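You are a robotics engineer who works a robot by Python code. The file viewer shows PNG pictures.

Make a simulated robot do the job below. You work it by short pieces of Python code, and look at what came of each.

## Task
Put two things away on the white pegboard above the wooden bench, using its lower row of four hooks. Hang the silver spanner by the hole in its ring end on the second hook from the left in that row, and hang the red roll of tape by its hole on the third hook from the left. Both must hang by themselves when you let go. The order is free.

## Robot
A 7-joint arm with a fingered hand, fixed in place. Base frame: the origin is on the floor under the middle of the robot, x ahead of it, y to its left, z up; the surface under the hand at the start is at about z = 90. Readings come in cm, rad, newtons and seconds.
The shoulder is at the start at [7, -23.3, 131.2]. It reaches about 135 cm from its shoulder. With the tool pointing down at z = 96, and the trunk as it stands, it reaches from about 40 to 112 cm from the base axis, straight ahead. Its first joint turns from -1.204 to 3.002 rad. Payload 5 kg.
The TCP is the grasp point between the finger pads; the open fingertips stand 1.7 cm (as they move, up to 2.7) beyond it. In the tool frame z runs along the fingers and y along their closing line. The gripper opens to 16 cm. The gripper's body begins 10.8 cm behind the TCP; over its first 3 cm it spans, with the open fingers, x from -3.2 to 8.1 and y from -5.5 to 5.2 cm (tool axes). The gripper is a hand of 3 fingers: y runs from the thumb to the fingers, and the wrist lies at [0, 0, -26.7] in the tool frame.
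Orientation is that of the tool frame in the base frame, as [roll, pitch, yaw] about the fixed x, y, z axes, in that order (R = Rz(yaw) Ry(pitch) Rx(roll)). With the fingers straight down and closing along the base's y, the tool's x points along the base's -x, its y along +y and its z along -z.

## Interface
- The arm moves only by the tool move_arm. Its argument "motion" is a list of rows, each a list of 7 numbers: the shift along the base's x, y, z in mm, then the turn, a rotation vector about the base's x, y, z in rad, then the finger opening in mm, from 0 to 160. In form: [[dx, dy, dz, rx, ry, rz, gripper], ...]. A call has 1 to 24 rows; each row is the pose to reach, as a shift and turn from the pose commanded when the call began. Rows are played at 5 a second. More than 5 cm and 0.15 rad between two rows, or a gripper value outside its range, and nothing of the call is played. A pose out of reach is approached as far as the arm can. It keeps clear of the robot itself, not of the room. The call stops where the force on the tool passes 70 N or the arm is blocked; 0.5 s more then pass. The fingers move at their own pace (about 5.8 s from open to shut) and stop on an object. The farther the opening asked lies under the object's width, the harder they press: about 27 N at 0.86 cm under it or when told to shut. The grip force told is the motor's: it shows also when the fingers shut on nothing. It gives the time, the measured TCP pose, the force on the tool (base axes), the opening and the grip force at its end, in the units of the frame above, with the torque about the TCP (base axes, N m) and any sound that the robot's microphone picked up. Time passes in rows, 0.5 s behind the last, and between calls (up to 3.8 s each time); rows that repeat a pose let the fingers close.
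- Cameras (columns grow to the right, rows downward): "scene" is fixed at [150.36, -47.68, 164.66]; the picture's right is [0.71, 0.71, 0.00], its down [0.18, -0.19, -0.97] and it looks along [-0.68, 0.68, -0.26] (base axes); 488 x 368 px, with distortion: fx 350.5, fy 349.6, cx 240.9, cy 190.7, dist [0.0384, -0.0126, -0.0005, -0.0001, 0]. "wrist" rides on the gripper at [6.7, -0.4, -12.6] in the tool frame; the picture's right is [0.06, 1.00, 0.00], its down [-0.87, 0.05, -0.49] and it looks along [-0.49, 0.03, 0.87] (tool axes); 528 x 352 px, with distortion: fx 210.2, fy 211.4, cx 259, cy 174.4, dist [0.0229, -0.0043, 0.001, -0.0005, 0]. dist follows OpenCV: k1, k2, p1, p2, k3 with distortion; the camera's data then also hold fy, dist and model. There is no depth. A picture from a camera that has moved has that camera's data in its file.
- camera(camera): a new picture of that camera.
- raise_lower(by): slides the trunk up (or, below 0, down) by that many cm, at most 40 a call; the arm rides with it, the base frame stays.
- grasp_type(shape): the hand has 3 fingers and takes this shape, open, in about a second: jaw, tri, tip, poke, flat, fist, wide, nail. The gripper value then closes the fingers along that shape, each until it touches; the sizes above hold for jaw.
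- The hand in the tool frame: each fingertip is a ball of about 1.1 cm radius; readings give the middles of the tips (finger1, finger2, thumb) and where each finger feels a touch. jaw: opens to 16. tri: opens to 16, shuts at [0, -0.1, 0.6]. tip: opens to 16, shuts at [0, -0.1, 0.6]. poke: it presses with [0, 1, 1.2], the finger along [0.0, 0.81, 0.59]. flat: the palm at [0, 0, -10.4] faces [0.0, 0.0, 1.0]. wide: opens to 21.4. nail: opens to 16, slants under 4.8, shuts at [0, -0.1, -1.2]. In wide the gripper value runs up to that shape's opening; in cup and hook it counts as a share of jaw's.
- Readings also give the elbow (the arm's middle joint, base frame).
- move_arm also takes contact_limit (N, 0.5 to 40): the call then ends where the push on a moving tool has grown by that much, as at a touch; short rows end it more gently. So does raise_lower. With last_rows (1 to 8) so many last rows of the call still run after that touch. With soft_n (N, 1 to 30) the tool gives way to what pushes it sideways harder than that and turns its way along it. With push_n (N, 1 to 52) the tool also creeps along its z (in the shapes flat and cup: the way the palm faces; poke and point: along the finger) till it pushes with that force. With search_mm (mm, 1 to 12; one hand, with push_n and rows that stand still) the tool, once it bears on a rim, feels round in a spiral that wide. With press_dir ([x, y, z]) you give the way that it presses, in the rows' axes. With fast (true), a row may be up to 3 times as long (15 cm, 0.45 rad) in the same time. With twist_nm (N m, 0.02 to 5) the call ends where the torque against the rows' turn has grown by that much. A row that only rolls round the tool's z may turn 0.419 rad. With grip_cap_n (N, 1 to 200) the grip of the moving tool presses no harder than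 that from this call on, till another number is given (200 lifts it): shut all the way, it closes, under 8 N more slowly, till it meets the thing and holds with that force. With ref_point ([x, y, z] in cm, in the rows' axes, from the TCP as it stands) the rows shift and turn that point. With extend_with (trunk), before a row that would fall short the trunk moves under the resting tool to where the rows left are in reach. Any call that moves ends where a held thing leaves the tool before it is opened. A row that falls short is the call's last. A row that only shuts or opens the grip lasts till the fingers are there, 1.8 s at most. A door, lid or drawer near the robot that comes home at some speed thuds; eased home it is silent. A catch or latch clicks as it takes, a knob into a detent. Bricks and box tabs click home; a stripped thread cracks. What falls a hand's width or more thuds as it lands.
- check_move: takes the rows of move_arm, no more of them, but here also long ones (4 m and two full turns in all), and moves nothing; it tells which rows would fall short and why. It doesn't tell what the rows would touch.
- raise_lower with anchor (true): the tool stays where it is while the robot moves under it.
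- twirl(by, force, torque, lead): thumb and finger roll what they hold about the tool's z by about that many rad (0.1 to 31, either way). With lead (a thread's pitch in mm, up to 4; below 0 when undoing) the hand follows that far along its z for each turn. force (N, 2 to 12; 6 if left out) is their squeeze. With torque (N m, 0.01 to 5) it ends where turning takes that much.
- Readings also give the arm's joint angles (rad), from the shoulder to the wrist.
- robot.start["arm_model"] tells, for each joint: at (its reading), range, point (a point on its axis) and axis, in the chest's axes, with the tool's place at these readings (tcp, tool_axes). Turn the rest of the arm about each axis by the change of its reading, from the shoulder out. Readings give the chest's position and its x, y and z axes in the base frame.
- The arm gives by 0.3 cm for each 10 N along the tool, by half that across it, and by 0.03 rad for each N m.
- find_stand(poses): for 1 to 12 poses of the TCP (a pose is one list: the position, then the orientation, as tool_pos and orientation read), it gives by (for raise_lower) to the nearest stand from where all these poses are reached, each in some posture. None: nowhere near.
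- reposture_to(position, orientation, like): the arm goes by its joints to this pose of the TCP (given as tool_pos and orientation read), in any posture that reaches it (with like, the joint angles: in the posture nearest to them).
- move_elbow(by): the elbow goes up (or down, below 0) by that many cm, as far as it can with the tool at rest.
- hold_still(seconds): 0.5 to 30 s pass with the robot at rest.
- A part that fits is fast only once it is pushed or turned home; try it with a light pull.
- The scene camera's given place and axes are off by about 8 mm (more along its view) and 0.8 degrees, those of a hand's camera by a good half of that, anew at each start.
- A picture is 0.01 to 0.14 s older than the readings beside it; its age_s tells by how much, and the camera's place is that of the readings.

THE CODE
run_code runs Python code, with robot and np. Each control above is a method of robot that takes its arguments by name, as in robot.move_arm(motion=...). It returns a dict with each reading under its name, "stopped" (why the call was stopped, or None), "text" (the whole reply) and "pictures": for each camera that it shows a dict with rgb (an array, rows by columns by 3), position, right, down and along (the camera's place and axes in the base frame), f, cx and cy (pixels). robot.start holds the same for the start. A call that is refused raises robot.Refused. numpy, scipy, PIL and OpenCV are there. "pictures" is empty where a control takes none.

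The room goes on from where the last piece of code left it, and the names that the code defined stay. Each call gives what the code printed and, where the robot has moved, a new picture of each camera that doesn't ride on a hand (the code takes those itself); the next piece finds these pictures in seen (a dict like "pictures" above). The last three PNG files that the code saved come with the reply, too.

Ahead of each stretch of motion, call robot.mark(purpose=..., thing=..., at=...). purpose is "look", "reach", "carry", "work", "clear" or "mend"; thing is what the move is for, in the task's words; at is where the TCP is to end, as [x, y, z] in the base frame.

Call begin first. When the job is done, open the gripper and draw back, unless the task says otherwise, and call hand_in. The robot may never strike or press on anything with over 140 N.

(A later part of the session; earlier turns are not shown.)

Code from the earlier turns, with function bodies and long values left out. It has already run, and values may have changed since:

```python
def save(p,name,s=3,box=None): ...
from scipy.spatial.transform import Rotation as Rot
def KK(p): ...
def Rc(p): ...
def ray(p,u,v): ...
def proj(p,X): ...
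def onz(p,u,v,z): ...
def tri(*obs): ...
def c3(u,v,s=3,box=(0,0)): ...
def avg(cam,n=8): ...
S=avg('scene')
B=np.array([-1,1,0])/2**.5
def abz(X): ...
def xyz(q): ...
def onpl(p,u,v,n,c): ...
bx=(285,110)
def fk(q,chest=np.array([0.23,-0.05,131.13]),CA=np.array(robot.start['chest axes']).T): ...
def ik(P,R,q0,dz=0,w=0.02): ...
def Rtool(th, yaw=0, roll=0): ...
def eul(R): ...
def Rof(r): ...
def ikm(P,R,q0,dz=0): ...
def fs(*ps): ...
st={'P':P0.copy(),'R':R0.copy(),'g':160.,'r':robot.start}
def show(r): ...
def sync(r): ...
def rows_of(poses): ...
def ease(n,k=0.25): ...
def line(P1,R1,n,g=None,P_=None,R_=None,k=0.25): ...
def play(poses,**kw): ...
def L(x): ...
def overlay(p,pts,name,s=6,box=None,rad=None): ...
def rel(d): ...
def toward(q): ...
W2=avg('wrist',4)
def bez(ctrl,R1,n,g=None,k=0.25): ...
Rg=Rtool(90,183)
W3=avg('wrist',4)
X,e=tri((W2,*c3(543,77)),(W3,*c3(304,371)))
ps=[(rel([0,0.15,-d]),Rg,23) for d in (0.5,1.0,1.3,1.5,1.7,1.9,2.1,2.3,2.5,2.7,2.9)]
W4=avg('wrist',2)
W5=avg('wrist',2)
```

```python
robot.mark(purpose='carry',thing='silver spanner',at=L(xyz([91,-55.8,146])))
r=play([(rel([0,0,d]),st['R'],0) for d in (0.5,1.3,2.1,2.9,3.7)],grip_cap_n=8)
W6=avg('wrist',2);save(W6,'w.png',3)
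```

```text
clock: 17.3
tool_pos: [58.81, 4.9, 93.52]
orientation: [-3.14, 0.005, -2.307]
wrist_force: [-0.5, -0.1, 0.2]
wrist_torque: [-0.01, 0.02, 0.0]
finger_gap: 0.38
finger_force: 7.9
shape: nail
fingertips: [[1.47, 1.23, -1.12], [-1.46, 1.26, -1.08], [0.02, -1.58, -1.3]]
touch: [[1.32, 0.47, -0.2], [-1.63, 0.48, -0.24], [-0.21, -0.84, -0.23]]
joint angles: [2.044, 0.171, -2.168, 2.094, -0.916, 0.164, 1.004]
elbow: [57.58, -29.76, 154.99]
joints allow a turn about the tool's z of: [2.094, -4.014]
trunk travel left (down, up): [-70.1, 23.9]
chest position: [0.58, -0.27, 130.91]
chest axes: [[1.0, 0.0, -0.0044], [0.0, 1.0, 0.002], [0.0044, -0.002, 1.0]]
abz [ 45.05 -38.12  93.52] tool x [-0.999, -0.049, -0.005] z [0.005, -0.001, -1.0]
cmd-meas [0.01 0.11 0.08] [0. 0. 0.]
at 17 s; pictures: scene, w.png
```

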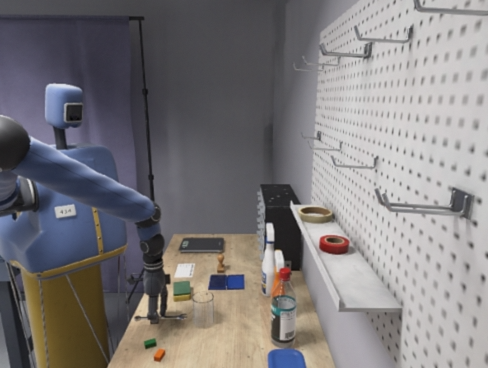

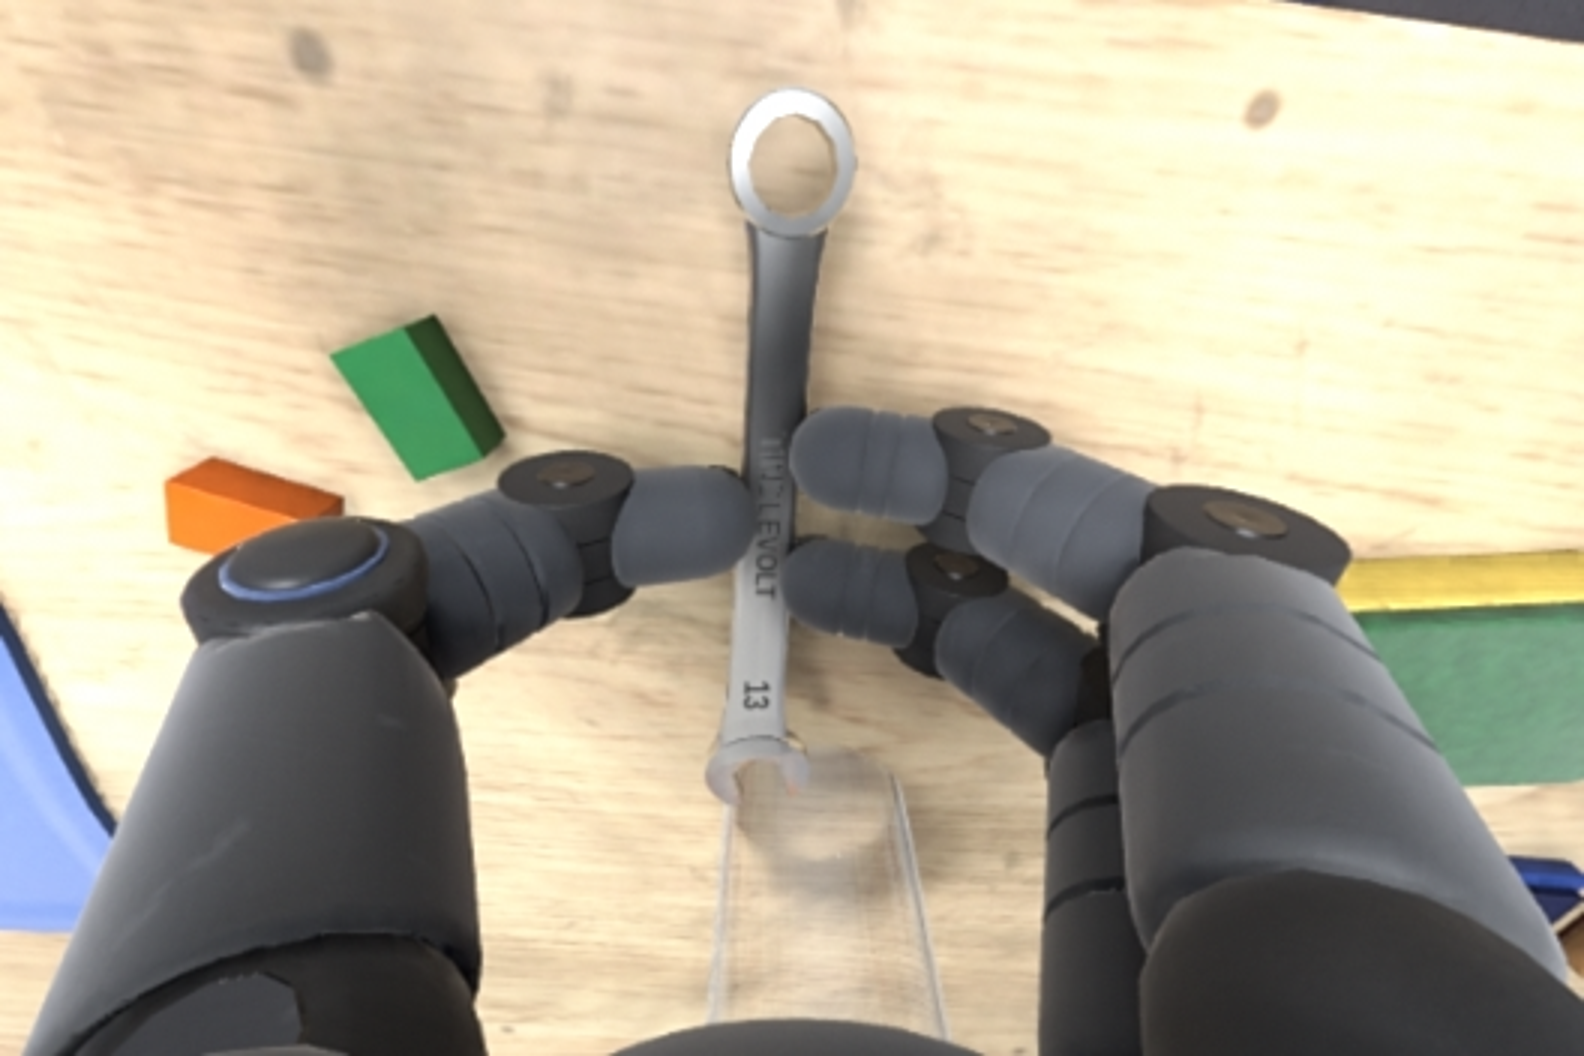

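```python
W6b=avg('wrist',2)
save(np.hstack([w['rgb'][15:285,205:315] for w in (W5,W6,W6b)]),'w.png',4)
save(avg('scene',5),'s.png',14,(125,285,205,345))
print(robot.camera(camera='wrist').keys())
```

```text
dict_keys(['stopped', 'text', 'taken', 'pictures'])
at 17 s; pictures: w.png, s.png
```

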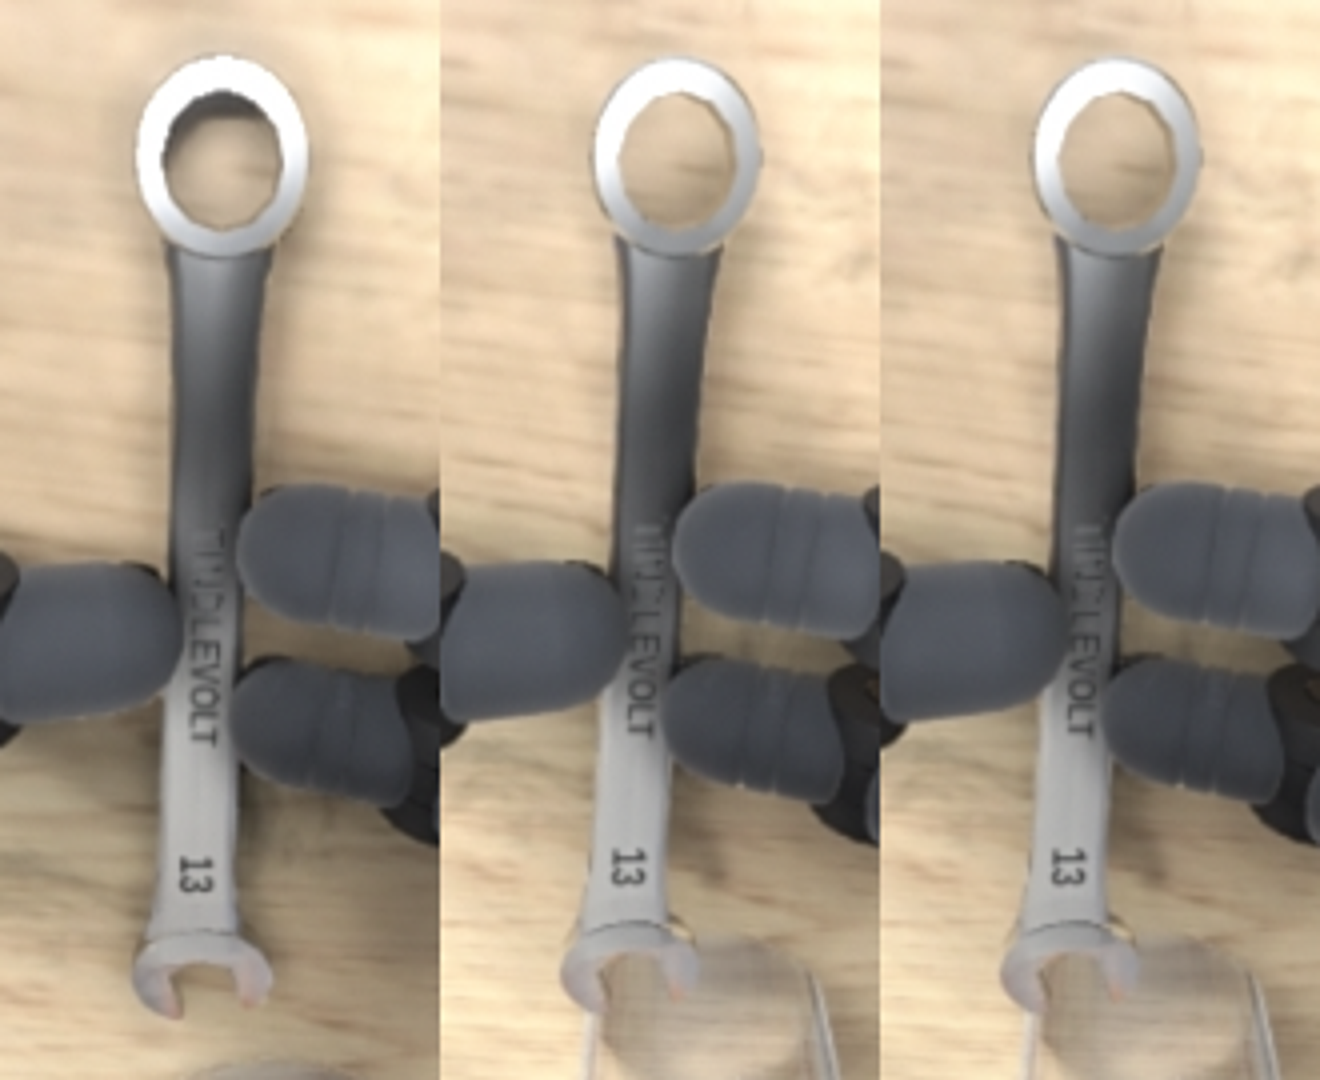

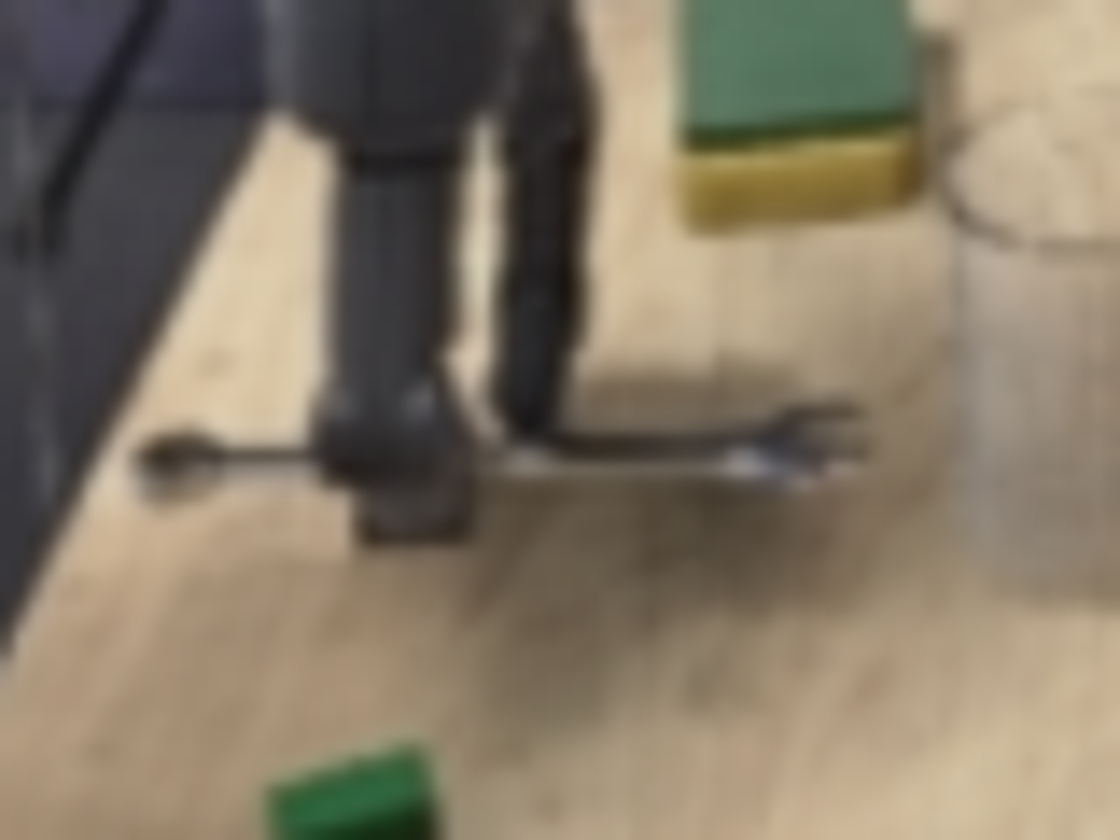

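```python
r=robot.raise_lower(by=20);sync(r);show(r)
ringT=np.array([6.55,-0.1,-0.3])
def tcp_for(q,R): return xyz(q)-R@ringT
Pe=tcp_for([79,-52,159],Rtool(42,348))
ctrl=[st['P'],rel([1,-1,28]),Pe]
ps=[]
for s in ease(24,0.13):
    ps.append(((1-s)**2*ctrl[0]+2*s*(1-s)*ctrl[1]+s*s*ctrl[2],Rtool(90-48*s,183+165*s),0))
print(max(Rot.from_matrix(ps[i+1][1]@ps[i][1].T).magnitude() for i in range(23)),max(np.linalg.norm(ps[i+1][0]-ps[i][0]) for i in range(23)))
c=robot.check_move(motion=rows_of(ps));print(c['text'])
more=ps[1::2]+[(tcp_for(q,Rtool(t)),Rtool(t),0) for q,t in [([86,-55.8,157],45),([89,-55.8,154],45),([90,-55.8,152.5],33),([93,-55.8,152.2],8)]]
print(robot.check_move(motion=rows_of(more))['text'])
save(avg('wrist',1),'w.png',2)
```

```text
clock: 20.4
tool_pos: [58.9, 4.93, 113.57]
orientation: [-3.14, 0.005, -2.307]
wrist_force: [0.2, -0.6, -1.2]
wrist_torque: [-0.01, 0.03, -0.02]
finger_gap: 0.38
finger_force: 8.3
shape: nail
fingertips: [[1.47, 1.23, -1.12], [-1.46, 1.26, -1.08], [0.02, -1.58, -1.3]]
touch: [[1.28, 0.51, -0.22], [-1.68, 0.52, -0.23], [-0.15, -0.8, -0.3]]
joint angles: [2.049, 0.168, -2.173, 2.098, -0.908, 0.166, 1.009]
elbow: [57.5, -29.59, 175.0]
trunk travel left (down, up): [-90.1, 3.9]
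chest position: [0.6, -0.25, 150.98]
chest axes: [[1.0, 0.0, -0.0047], [0.0, 1.0, 0.0019], [0.0047, -0.0019, 1.0]]
abz [ 45.13 -38.16 113.57] tool x [-0.999, -0.049, -0.005] z [0.005, -0.001, -1.0]
0.14359800264273226 3.02655533491918
every row is in reach
fingertips at the last pose, as now bent (base frame): [[90.0, 15.8, 155.8], [88.3, 14.7, 153.5], [87.5, 17.5, 154.8]]
every row is in reach
fingertips at the last pose, as now bent (base frame): [[105.0, 24.3, 147.3], [104.7, 24.0, 144.3], [102.8, 26.0, 145.8]]
at 20 s; pictures: scene, w.png
```

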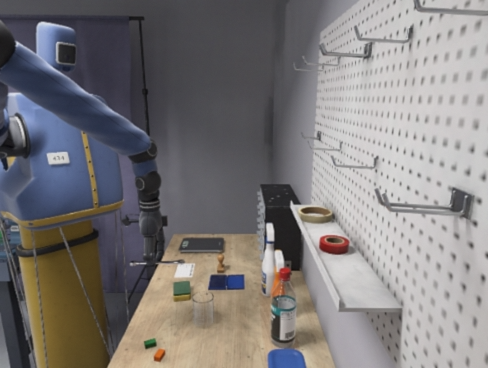

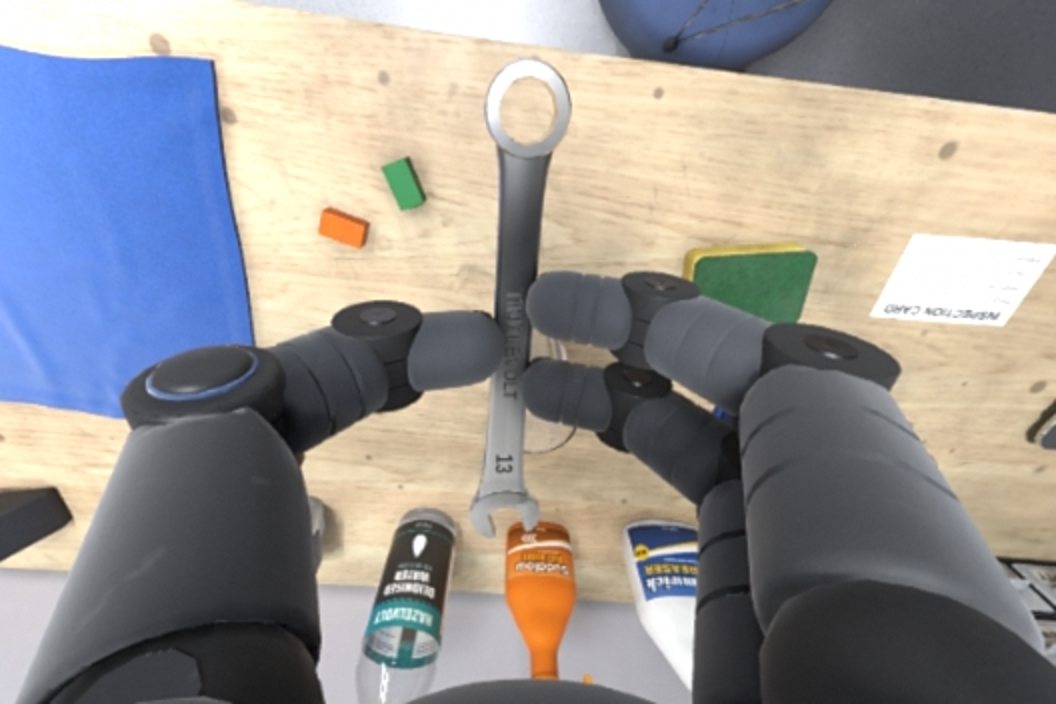

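```python
Pe=tcp_for([80,-53,160],Rtool(42))
ctrl=[st['P'],rel([3,-3,28]),Pe]
ps=[]
for s in ease(24,0.1):
    ps.append(((1-s)**2*ctrl[0]+2*s*(1-s)*ctrl[1]+s*s*ctrl[2],Rtool(90-48*s,0,177*(1-s)),0))
print(Rot.from_matrix(ps[0][1]@st['R'].T).magnitude(),max(Rot.from_matrix(ps[i+1][1]@ps[i][1].T).magnitude() for i in range(23)))
c=robot.check_move(motion=rows_of(ps));print(c['text'])
more=ps[1::2]+[(tcp_for(q,Rtool(t)),Rtool(t),0) for q,t in [([86,-55.8,157],45),([89,-55.8,154],45),([90,-55.8,152.5],33),([93,-55.8,152.2],8)]]
c2=robot.check_move(motion=rows_of(more));print(c2['text'])
if 'every row' in c['text'] and 'every row' in c2['text']:
    r7=play(ps);W7=avg('wrist',5);S7=avg('scene',6);save(W7,'w.png',3);save(S7,'s.png',6,(190,40,400,240))
```

```text
0.0330305832625565 0.14772121066620358
every row is in reach
fingertips at the last pose, as now bent (base frame): [[92.1, 15.3, 156.8], [90.7, 13.9, 154.5], [89.3, 16.5, 155.8]]
every row is in reach
fingertips at the last pose, as now bent (base frame): [[105.0, 24.3, 147.3], [104.7, 24.0, 144.3], [102.8, 26.0, 145.8]]
clock: 25.6
tool_pos: [91.1, 16.07, 154.77]
orientation: [3.138, -0.845, 0.787]
wrist_force: [0.1, -0.8, -1.0]
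wrist_torque: [0.01, -0.01, 0.01]
finger_gap: 0.38
finger_force: 8.0
shape: nail
fingertips: [[1.47, 1.23, -1.12], [-1.46, 1.26, -1.08], [0.02, -1.58, -1.3]]
touch: [[1.3, 0.48, -0.19], [-1.62, 0.5, -0.2], [-0.16, -0.81, -0.34]]
joint angles: [2.386, 0.279, -2.201, 1.689, -0.417, 0.152, -2.279]
elbow: [46.35, -35.6, 189.38]
joints allow a turn about the tool's z of: [5.76, -0.873]
trunk travel left (down, up): [-90.1, 3.9]
chest position: [0.67, -0.33, 151.18]
chest axes: [[1.0, 0.0, -0.0044], [0.0, 1.0, 0.0022], [0.0044, -0.0022, 1.0]]
abz [ 75.78 -53.05 154.77] tool x [0.664, 0.001, 0.748] z [0.748, -0.002, -0.664]
cmd-meas [ 0.06 -0.05  0.16] [0.14 0.42 0.06]
at 26 s; pictures: scene, w.png, s.png
```

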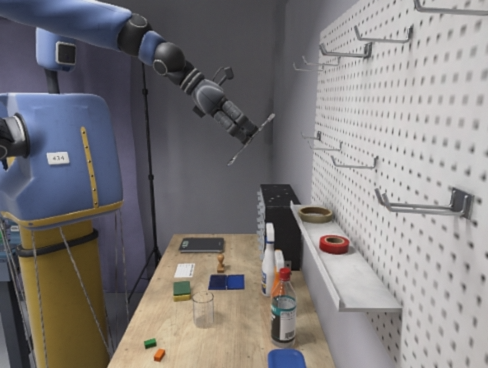

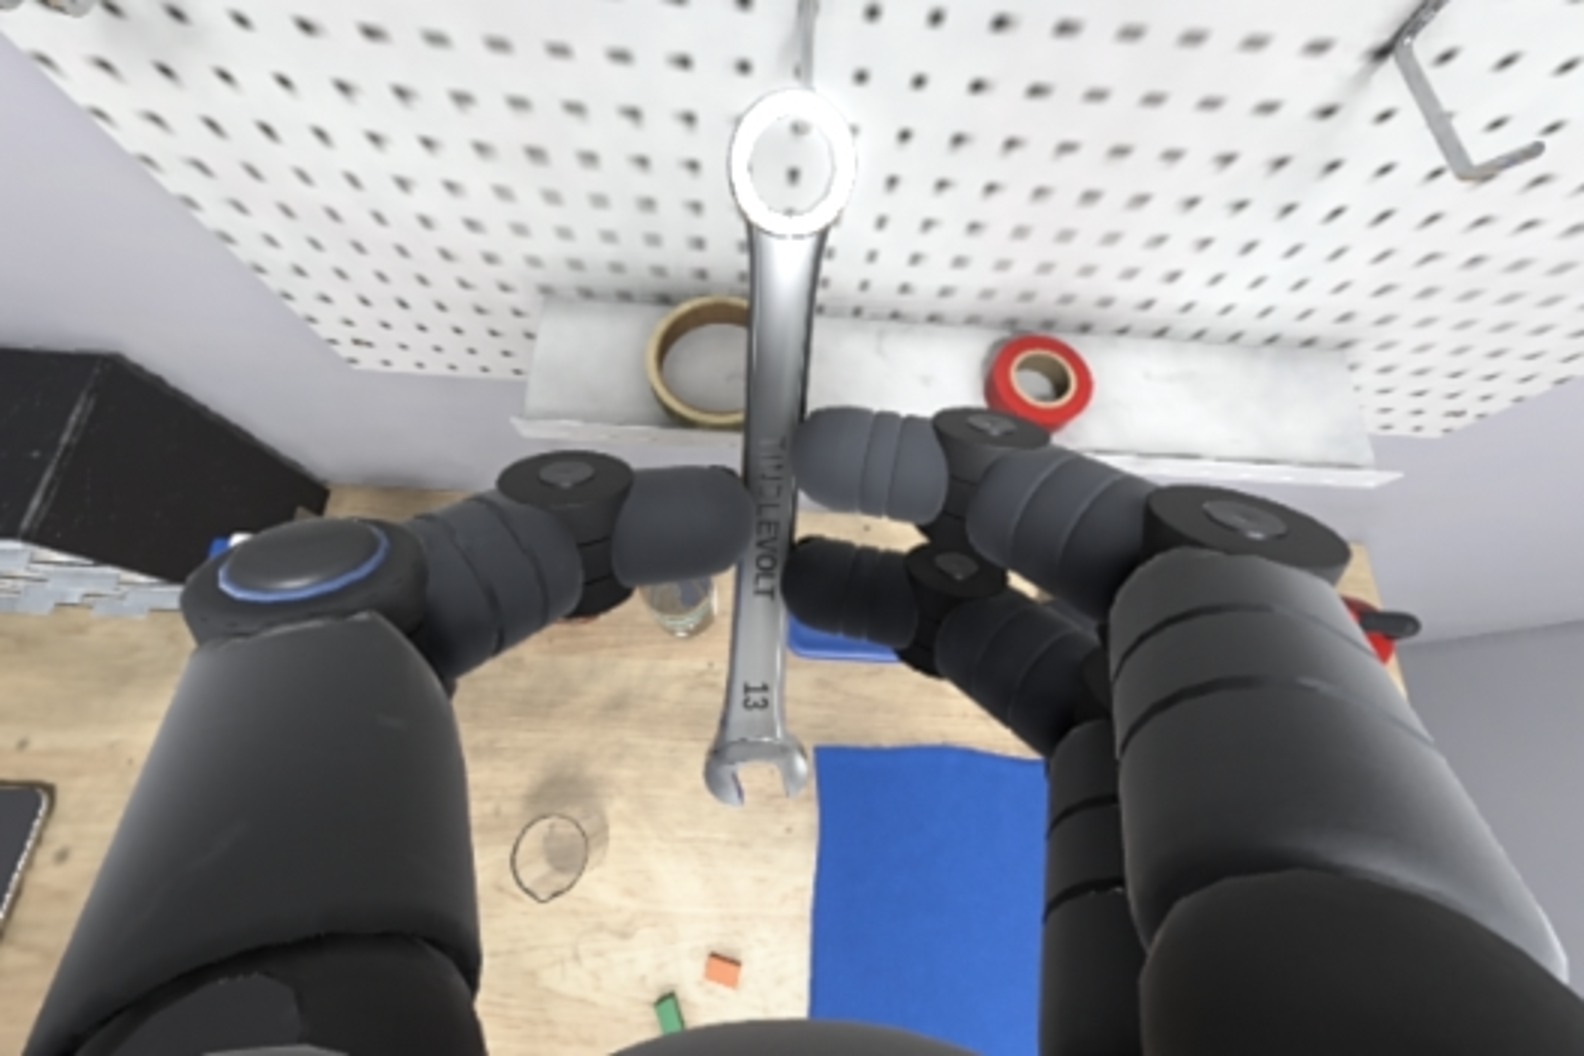

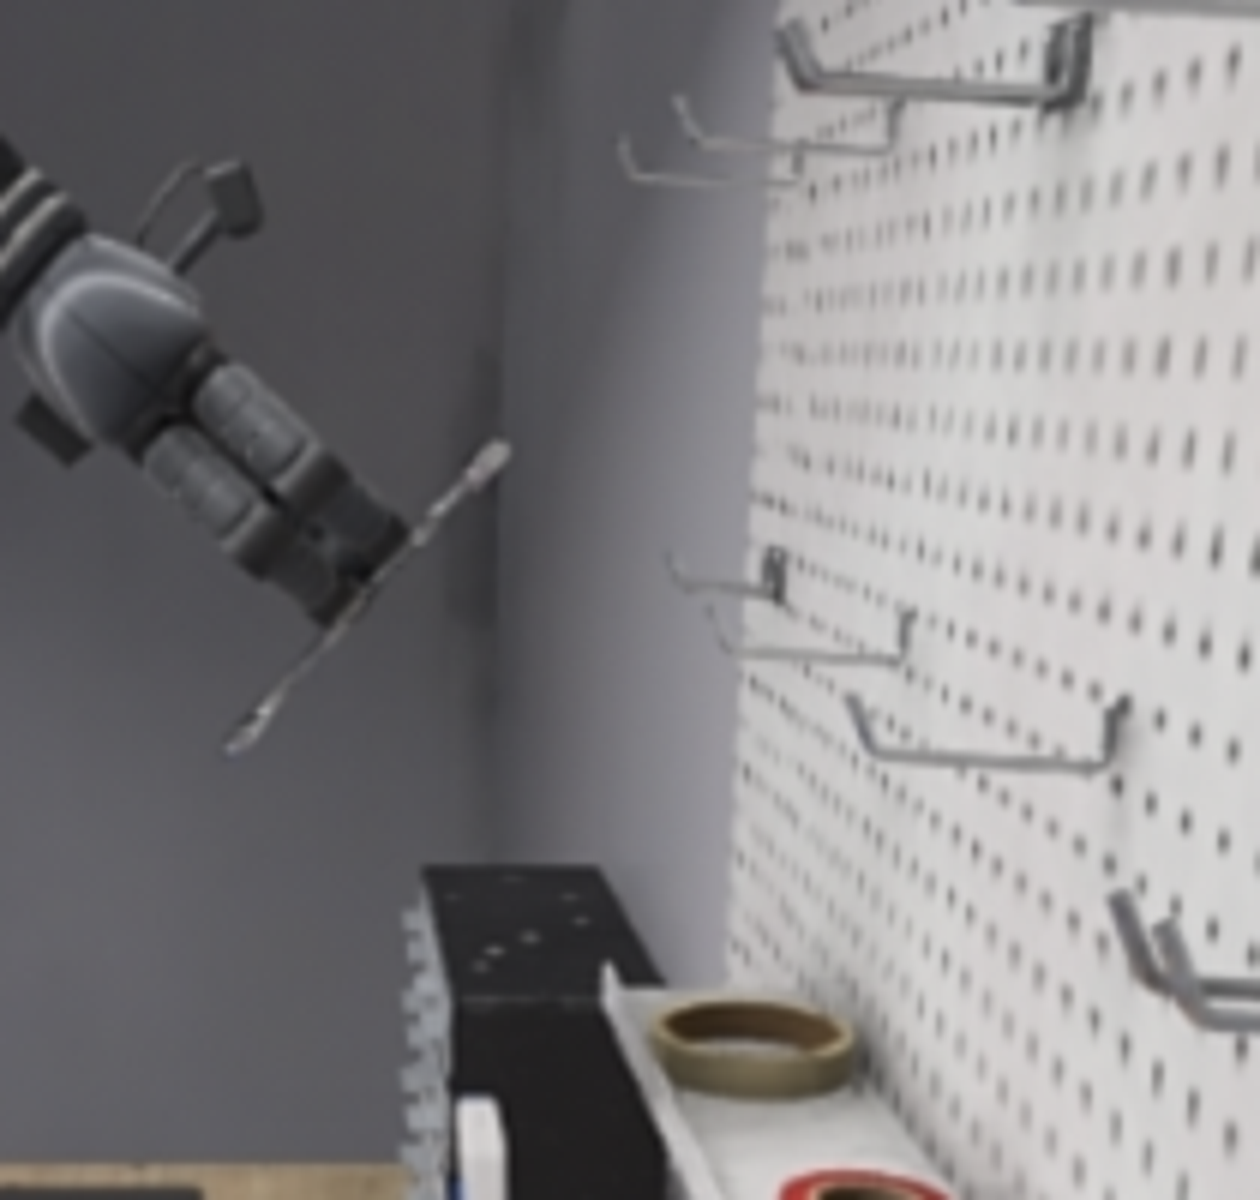

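```python
b7=(190,40);b14=(292,120)
def T2(s,w,Wp=None,Sp=None):
    X,e=tri((Sp or S,*s),(Wp or W7,*w));return abz(X),e
print('h3 tip',*T2(c3(555,508,14,b14),c3(1538,148)))
print('h3 bend',*T2(c3(615,637,14,b14),c3(1467,173)))
print('h3 root',*T2(c3(1152,668,14,b14),c3(1400,47)))
print('h2 root',*T2(c3(672,423,14,b14),c3(807,10)))
print('h2 bend',*T2(c3(280,400,14,b14),c3(799,128)))
print('ring',*T2(c3(489,461,6,b7),c3(792,165)))
print('ring pred',abz(np.array(r7['tool_pos'])+Rof(r7)@ringT))
print('red',*T2(c3(347,913,7,bx),c3(1042,376)))
print('shelf R back',*T2(c3(1203,927),c3(1344,351)))
print('lip R',*T2(c3(1019,907),c3(1404,474)))
print('lip L',*T2(c3(874,603),c3(511,417)))
save(W7,'w.png',12,(225,0,305,90));save(S7,'s.png',14,(255,105,355,175))
```

```text
h3 tip [ 89.28 -76.48 154.06] [0.04, 0.04]
h3 bend [ 90.19 -76.42 152.33] [0.03, 0.03]
h3 root [ 97.15 -76.55 151.86] [0.05, 0.05]
h2 root [ 97.18 -53.59 151.68] [0.04, 0.04]
h2 bend [ 90.37 -53.43 152.19] [0.09, 0.09]
ring [ 80.19 -53.02 159.82] [0.03, 0.03]
ring pred [ 79.9  -52.95 159.87]
red [ 92.89 -69.92 134.66] [0.06, 0.06]
shelf R back [ 97.53 -91.95 132.65] [0.05, 0.05]
lip R [ 87.95 -92.13 133.86] [0.05, 0.05]
lip L [ 88.29 -37.68 133.82] [0.15, 0.15]
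at 26 s; pictures: w.png, s.png
```

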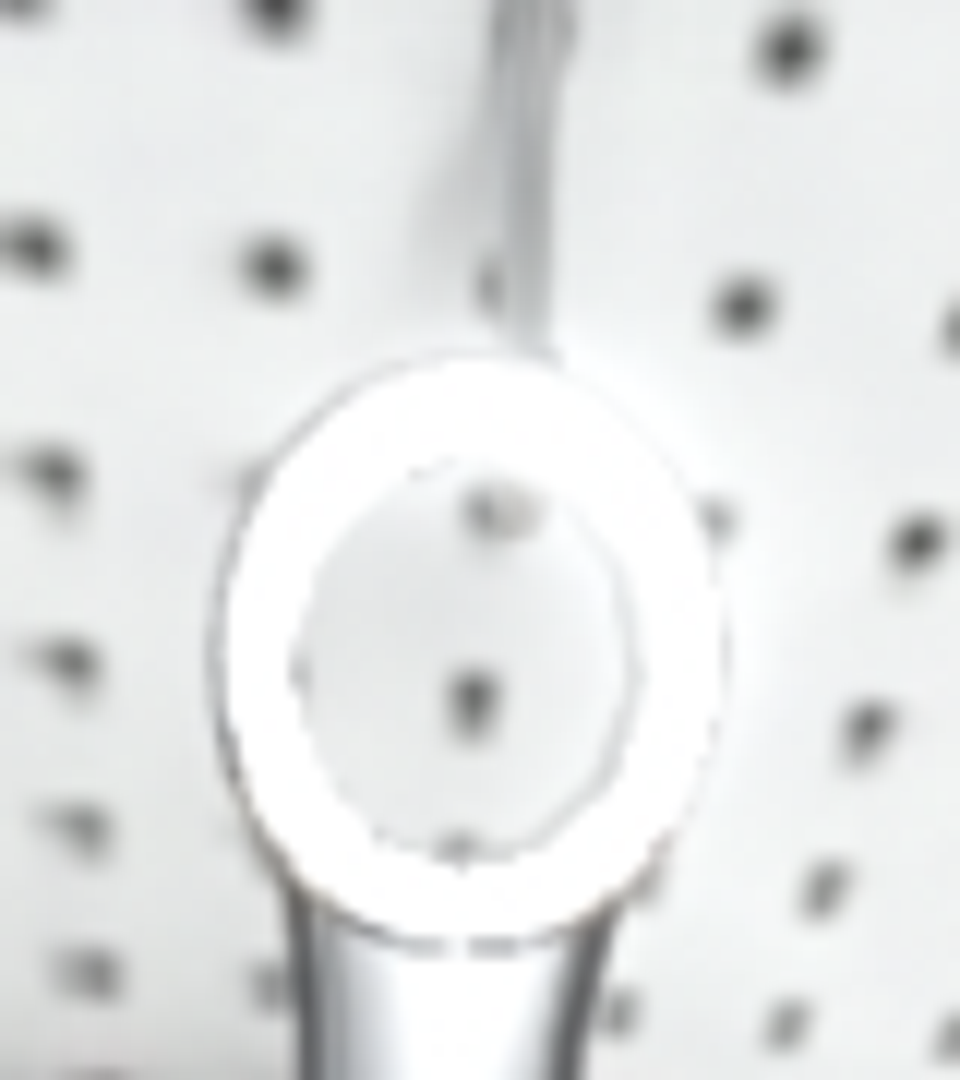

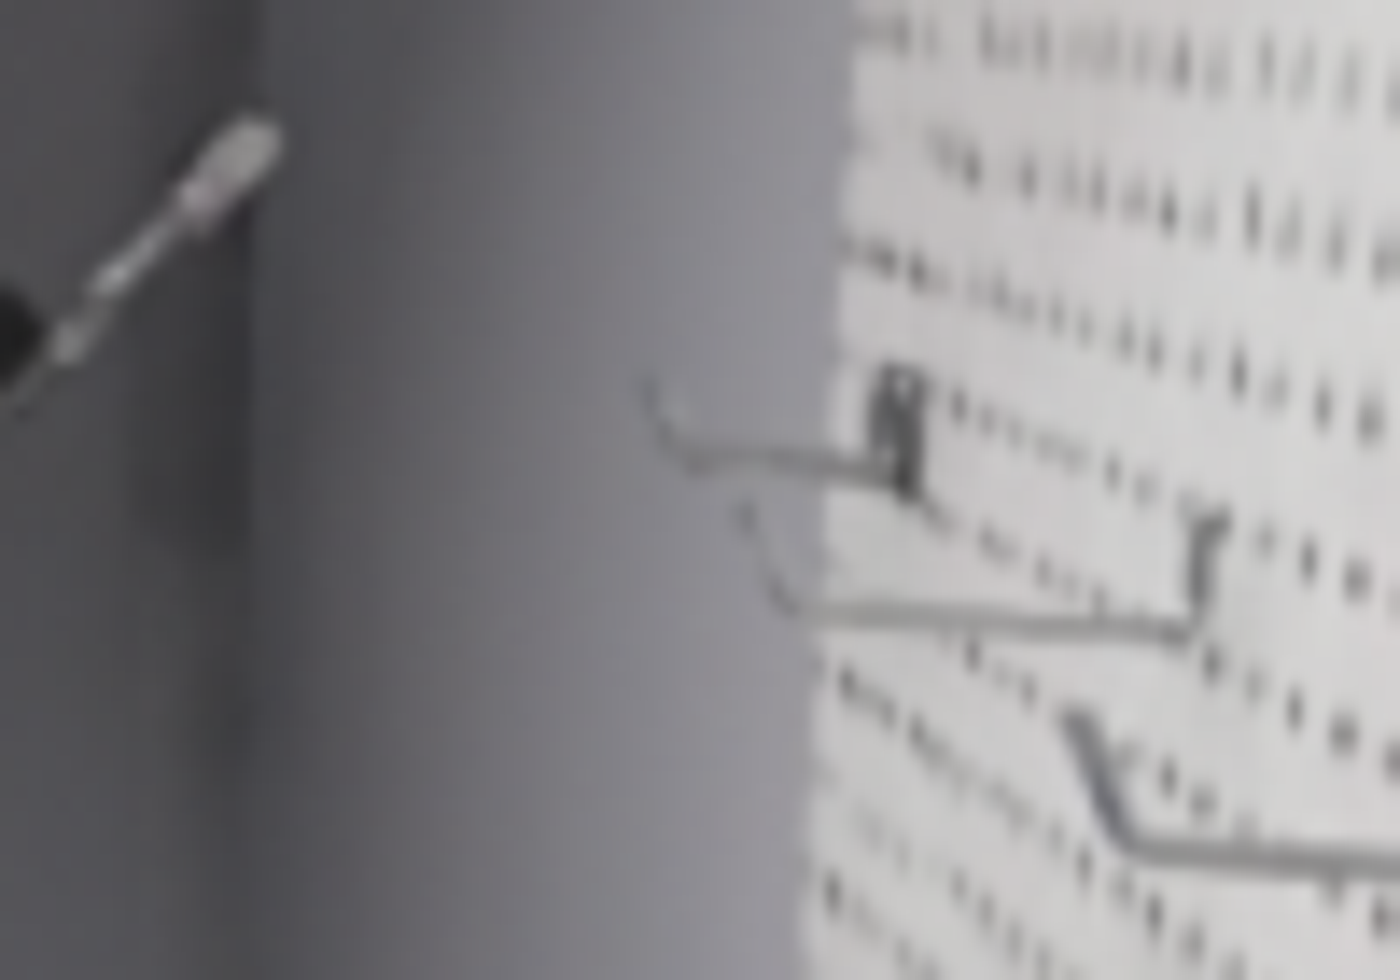

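```python
X,_=tri((S7,*c3(229,171,14,(255,105))),(W7,*c3(468,664,12,(225,0))))
ringT=Rof(r7).T@(X-r7['tool_pos']);print(ringT)
tip2=abz(onpl(S7,*c3(746,503,14,(255,105)),B,-53.45));print(tip2)
def ringnow(): r=st['r'];return abz(np.array(r['tool_pos'])+Rof(r)@ringT)
R=Rtool(48)
r8=play(line(tcp_for(tip2-1.6*abz(R[:,2]),R),R,10,k=0.35))
print(ringnow())
def pics(n=5):
    W=avg('wrist',n);Sx=avg('scene',n+2);save(W,'w.png',10,(210,0,320,100));save(Sx,'s.png',16,(280,120,355,180));return W,Sx
W8,S8=pics()
```

```text
[ 6.66 -0.03 -0.04]
[ 89.3  -53.45 154.01]
clock: 27.9
tool_pos: [96.59, 21.08, 150.48]
orientation: [3.131, -0.741, 0.794]
wrist_force: [0.0, 0.8, -1.2]
wrist_torque: [0.02, -0.04, 0.04]
finger_gap: 0.38
finger_force: 7.6
shape: nail
fingertips: [[1.47, 1.23, -1.12], [-1.46, 1.26, -1.08], [0.02, -1.58, -1.3]]
touch: [[1.31, 0.51, -0.23], [-1.66, 0.48, -0.25], [-0.27, -0.84, -0.28]]
joint angles: [2.297, 0.129, -2.215, 1.47, -0.459, 0.279, -2.304]
elbow: [50.42, -27.52, 186.98]
joints allow a turn about the tool's z of: [5.934, -0.873]
trunk travel left (down, up): [-90.1, 3.9]
chest position: [0.72, -0.27, 151.12]
chest axes: [[1.0, 0.0, -0.005], [0.0, 1.0, 0.0016], [0.005, -0.0016, 1.0]]
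abz [ 83.21 -53.39 150.48] tool x [0.738, 0.006, 0.675] z [0.675, -0.005, -0.738]
cmd-meas [ 0.1  -0.09  0.24] [ 0.45  0.46 -0.08]
[ 88.09 -53.32 155.  ]
at 28 s; pictures: scene, w.png, s.png
```

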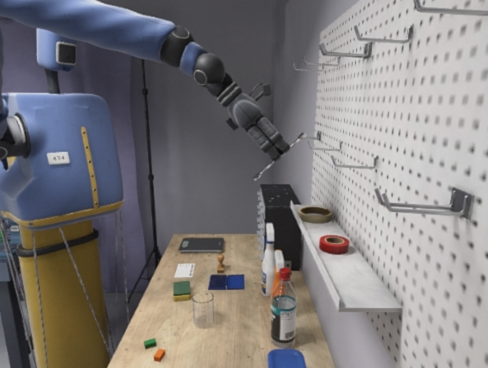

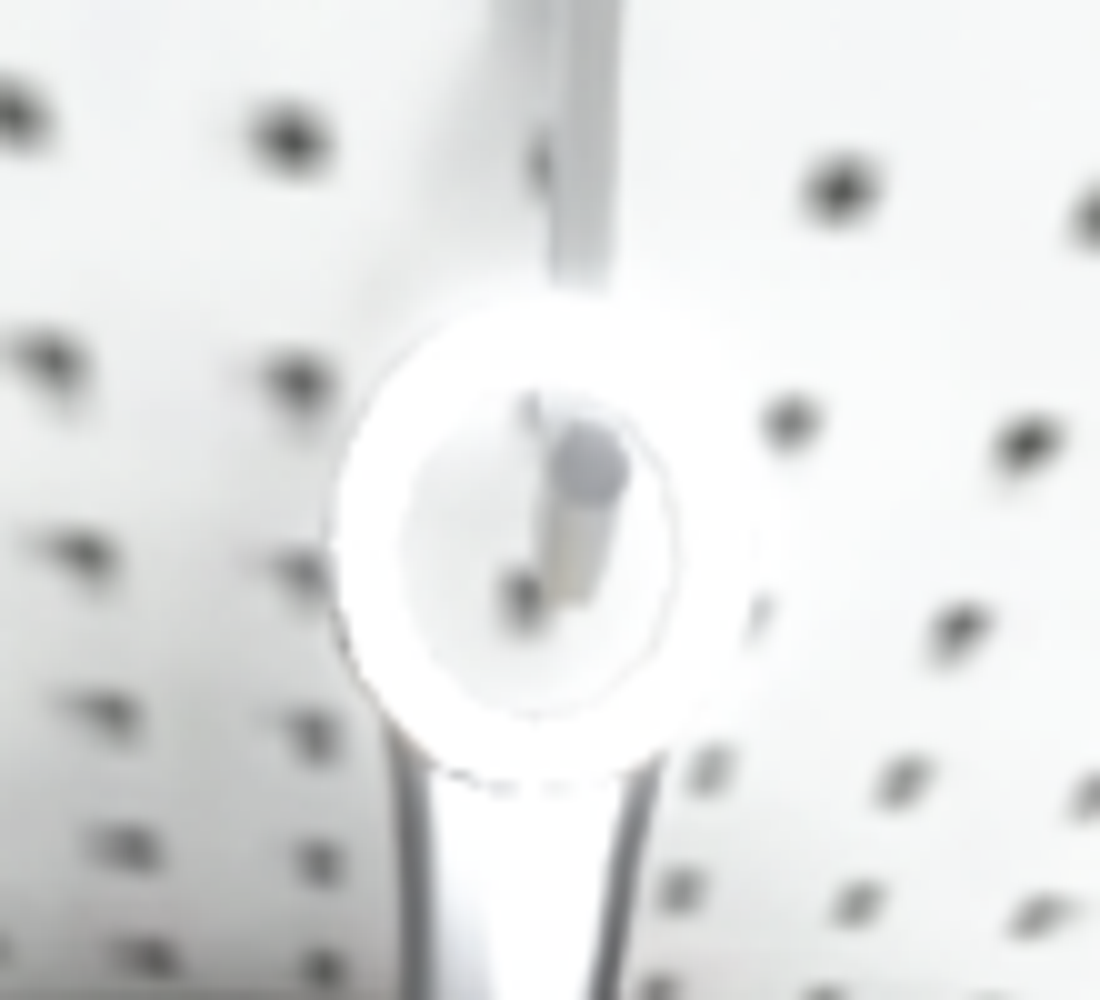

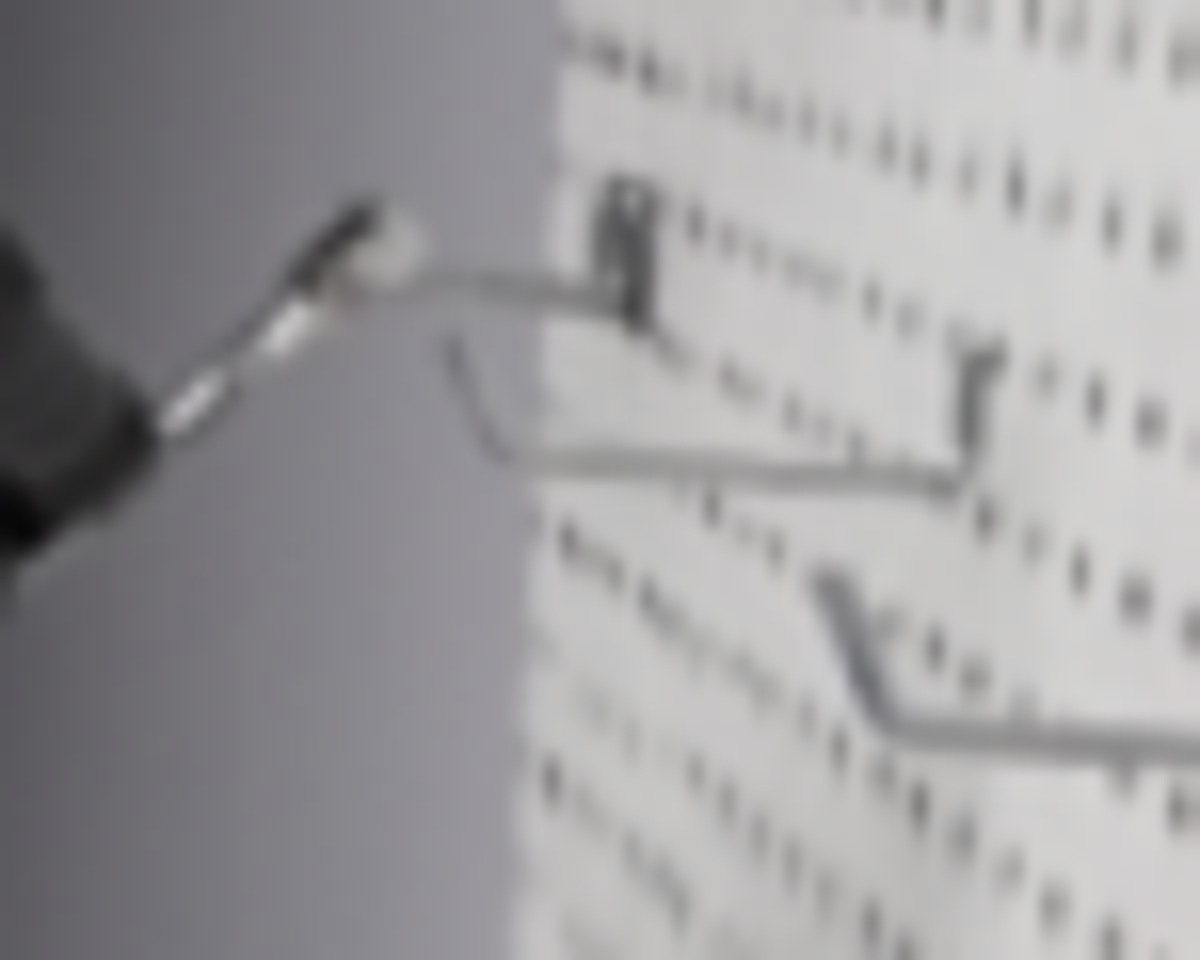

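```python
bw=(210,0);bs=(280,120)
t2,e=T2(c3(452,338,16,bs),c3(590,462,10,bw),W8,S8);print('tip',t2,e)
k2,e=T2(c3(512,458,16,bs),c3(568,570,10,bw),W8,S8);print('bend',k2,e)
rg,e=T2(c3(358,262,16,bs),c3(540,553,10,bw),W8,S8);print('ring',rg,e,ringnow())
def ringcmd(): return abz(st['P']+st['R']@ringT)
off=ringcmd()-rg;print(off)
R=Rtool(48);zz=abz(R[:,2])
d=(k2-t2)/np.linalg.norm(k2-t2)
way=[t2-1.25*zz,t2-0.95*zz,t2-0.65*zz,t2-0.35*zz,t2,t2+0.35*d,t2+0.7*d]
print(np.array(way),d)
r9=play([(tcp_for(q+off*0.7,R),R,0) for q in way],contact_limit=3)
print(ringnow());W9,S9=pics()
```

```text
tip [ 89.41 -53.44 154.08] [0.17, 0.17]
bend [ 90.42 -53.43 152.2 ] [0.14, 0.14]
ring [ 87.91 -53.15 155.15] [0.08, 0.08] [ 88.09 -53.32 155.  ]
[ 0.32 -0.3   0.05]
[[ 88.58 -53.44 155.01]
 [ 88.78 -53.44 154.78]
 [ 88.98 -53.44 154.56]
 [ 89.18 -53.44 154.34]
 [ 89.41 -53.44 154.08]
 [ 89.58 -53.44 153.77]
 [ 89.75 -53.44 153.46]] [ 0.47  0.   -0.88]
clock: 29.8
tool_pos: [98.14, 22.17, 149.04]
orientation: [3.134, -0.739, 0.791]
wrist_force: [-0.7, 1.0, -1.4]
wrist_torque: [0.06, -0.02, 0.01]
finger_gap: 0.4
finger_force: 8.1
shape: nail
fingertips: [[1.49, 1.18, -1.13], [-1.48, 1.17, -1.21], [0.0, -1.62, -1.25]]
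touch: [[1.27, 0.36, -0.25], [-1.68, 0.44, -0.2], [-0.18, -0.93, -0.15]]
joint angles: [2.264, 0.101, -2.22, 1.421, -0.452, 0.284, -2.314]
elbow: [51.82, -26.05, 185.4]
joints allow a turn about the tool's z of: [5.934, -0.873]
trunk travel left (down, up): [-90.1, 3.9]
chest position: [0.75, -0.27, 151.12]
chest axes: [[1.0, 0.0, -0.0052], [0.0, 1.0, 0.0016], [0.0052, -0.0016, 1.0]]
abz [ 85.07 -53.72 149.04] tool x [0.739, 0.004, 0.674] z [0.674, -0.004, -0.739]
cmd-meas [-0.03  0.04 -0.03] [ 0.32  0.34 -0.03]
[ 89.97 -53.66 153.55]
at 30 s; pictures: scene, w.png, s.png
```

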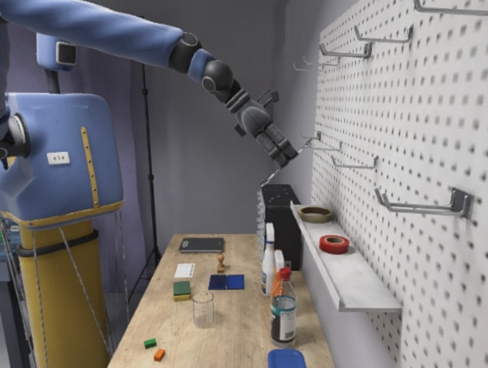

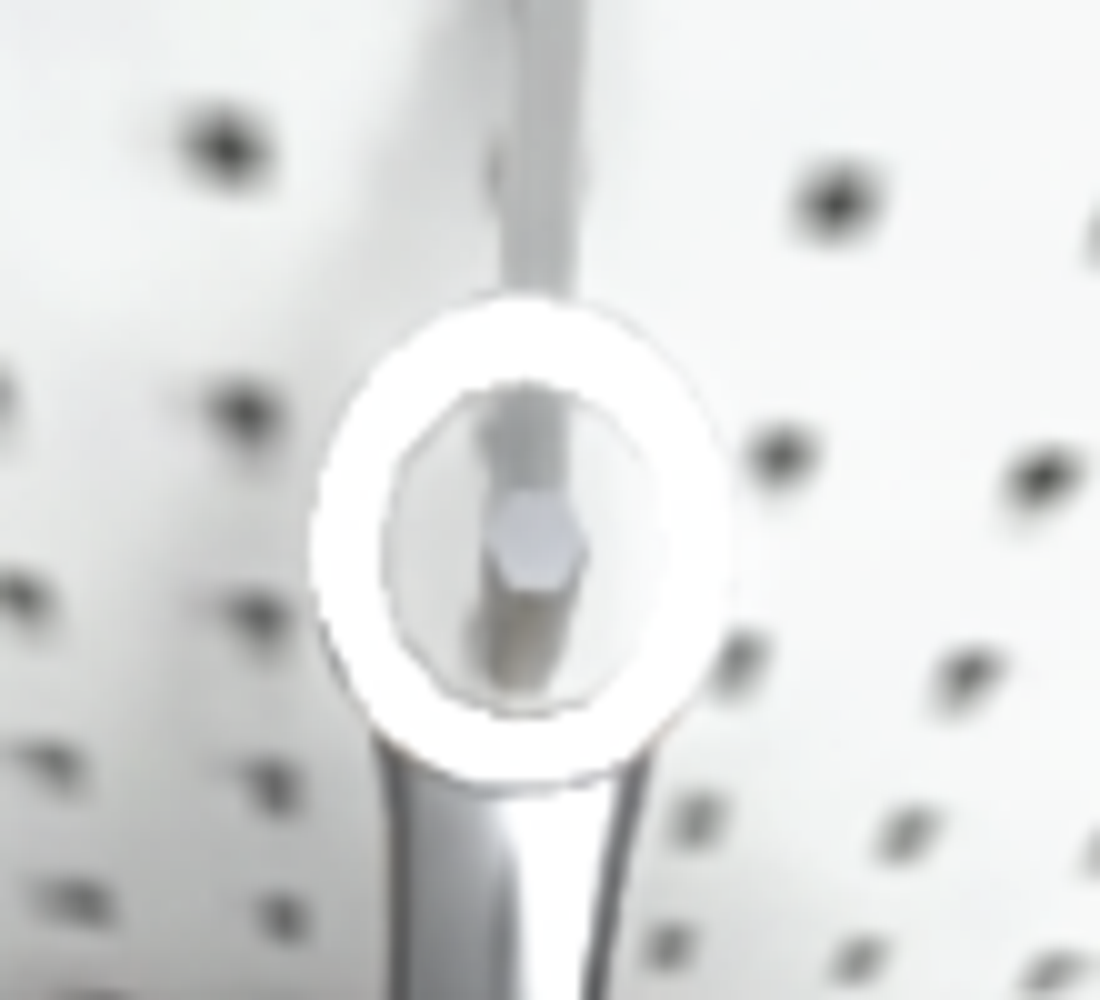

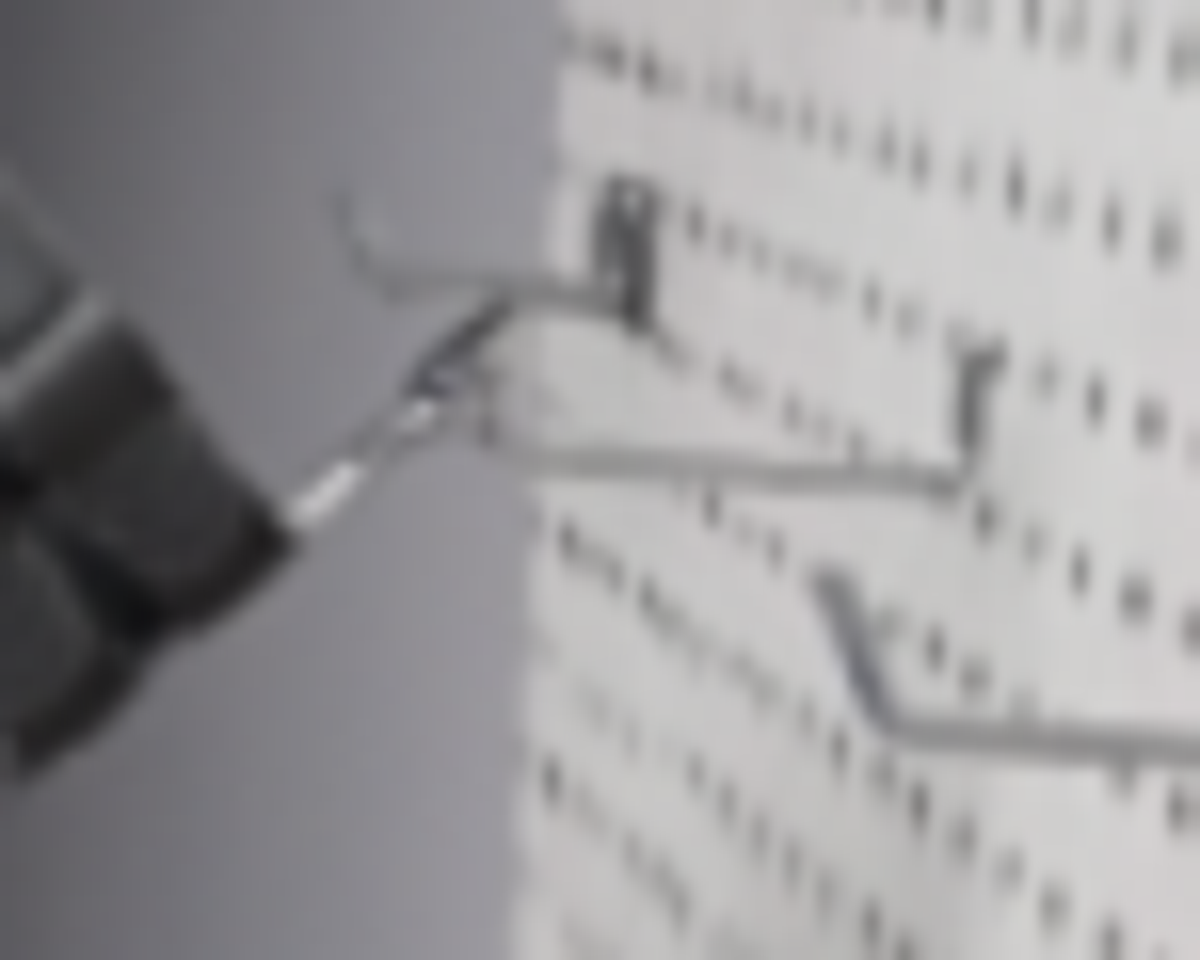

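```python
o2=off*0.7+np.array([0,0,-0.03])
root2=np.array([97.18,-53.5,151.7]);e2=(root2-k2)/np.linalg.norm(root2-k2)
way=[(t2+1.0*d,47),(t2+1.3*d,45),(t2+1.55*d,42),(t2+1.8*d,39),(t2+2.0*d+[.04,0,.03],36),(k2+[.08,0,.07],33),(k2+.3*e2+[0,0,.03],30),(k2+.55*e2,27),(k2+.8*e2,24)]
r10=play([(tcp_for(q+o2,Rtool(t)),Rtool(t),0) for q,t in way],contact_limit=3)
print(ringnow());W10,S10=pics()
```

```text
clock: 32.5
tool_pos: [100.59, 24.76, 146.02]
orientation: [-3.14, -1.149, 0.781]
wrist_force: [-0.5, -0.7, -0.1]
wrist_torque: [0.01, 0.03, -0.01]
finger_gap: 0.29
finger_force: 7.8
shape: nail
fingertips: [[1.57, 1.18, -1.13], [-1.49, 1.22, -1.08], [0.0, -1.62, -1.25]]
touch: [[1.35, 0.54, -0.23], [-1.65, 0.55, -0.08], [-0.22, -0.86, -0.18]]
joint angles: [2.124, 0.194, -2.215, 1.562, -0.134, -0.202, -2.41]
elbow: [55.43, -31.03, 178.27]
joints allow a turn about the tool's z of: [6.283, -0.698]
trunk travel left (down, up): [-90.1, 3.9]
chest position: [0.76, -0.29, 151.11]
chest axes: [[1.0, -0.0001, -0.0053], [0.0001, 1.0, 0.002], [0.0053, -0.002, 1.0]]
abz [ 88.64 -53.62 146.02] tool x [0.409, -0.002, 0.912] z [0.912, -0.002, -0.409]
cmd-meas [ 0.13 -0.06  0.03] [-0.04 -0.17  0.17]
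[ 91.33 -53.6  152.11]
at 32 s; pictures: scene, w.png, s.png
```

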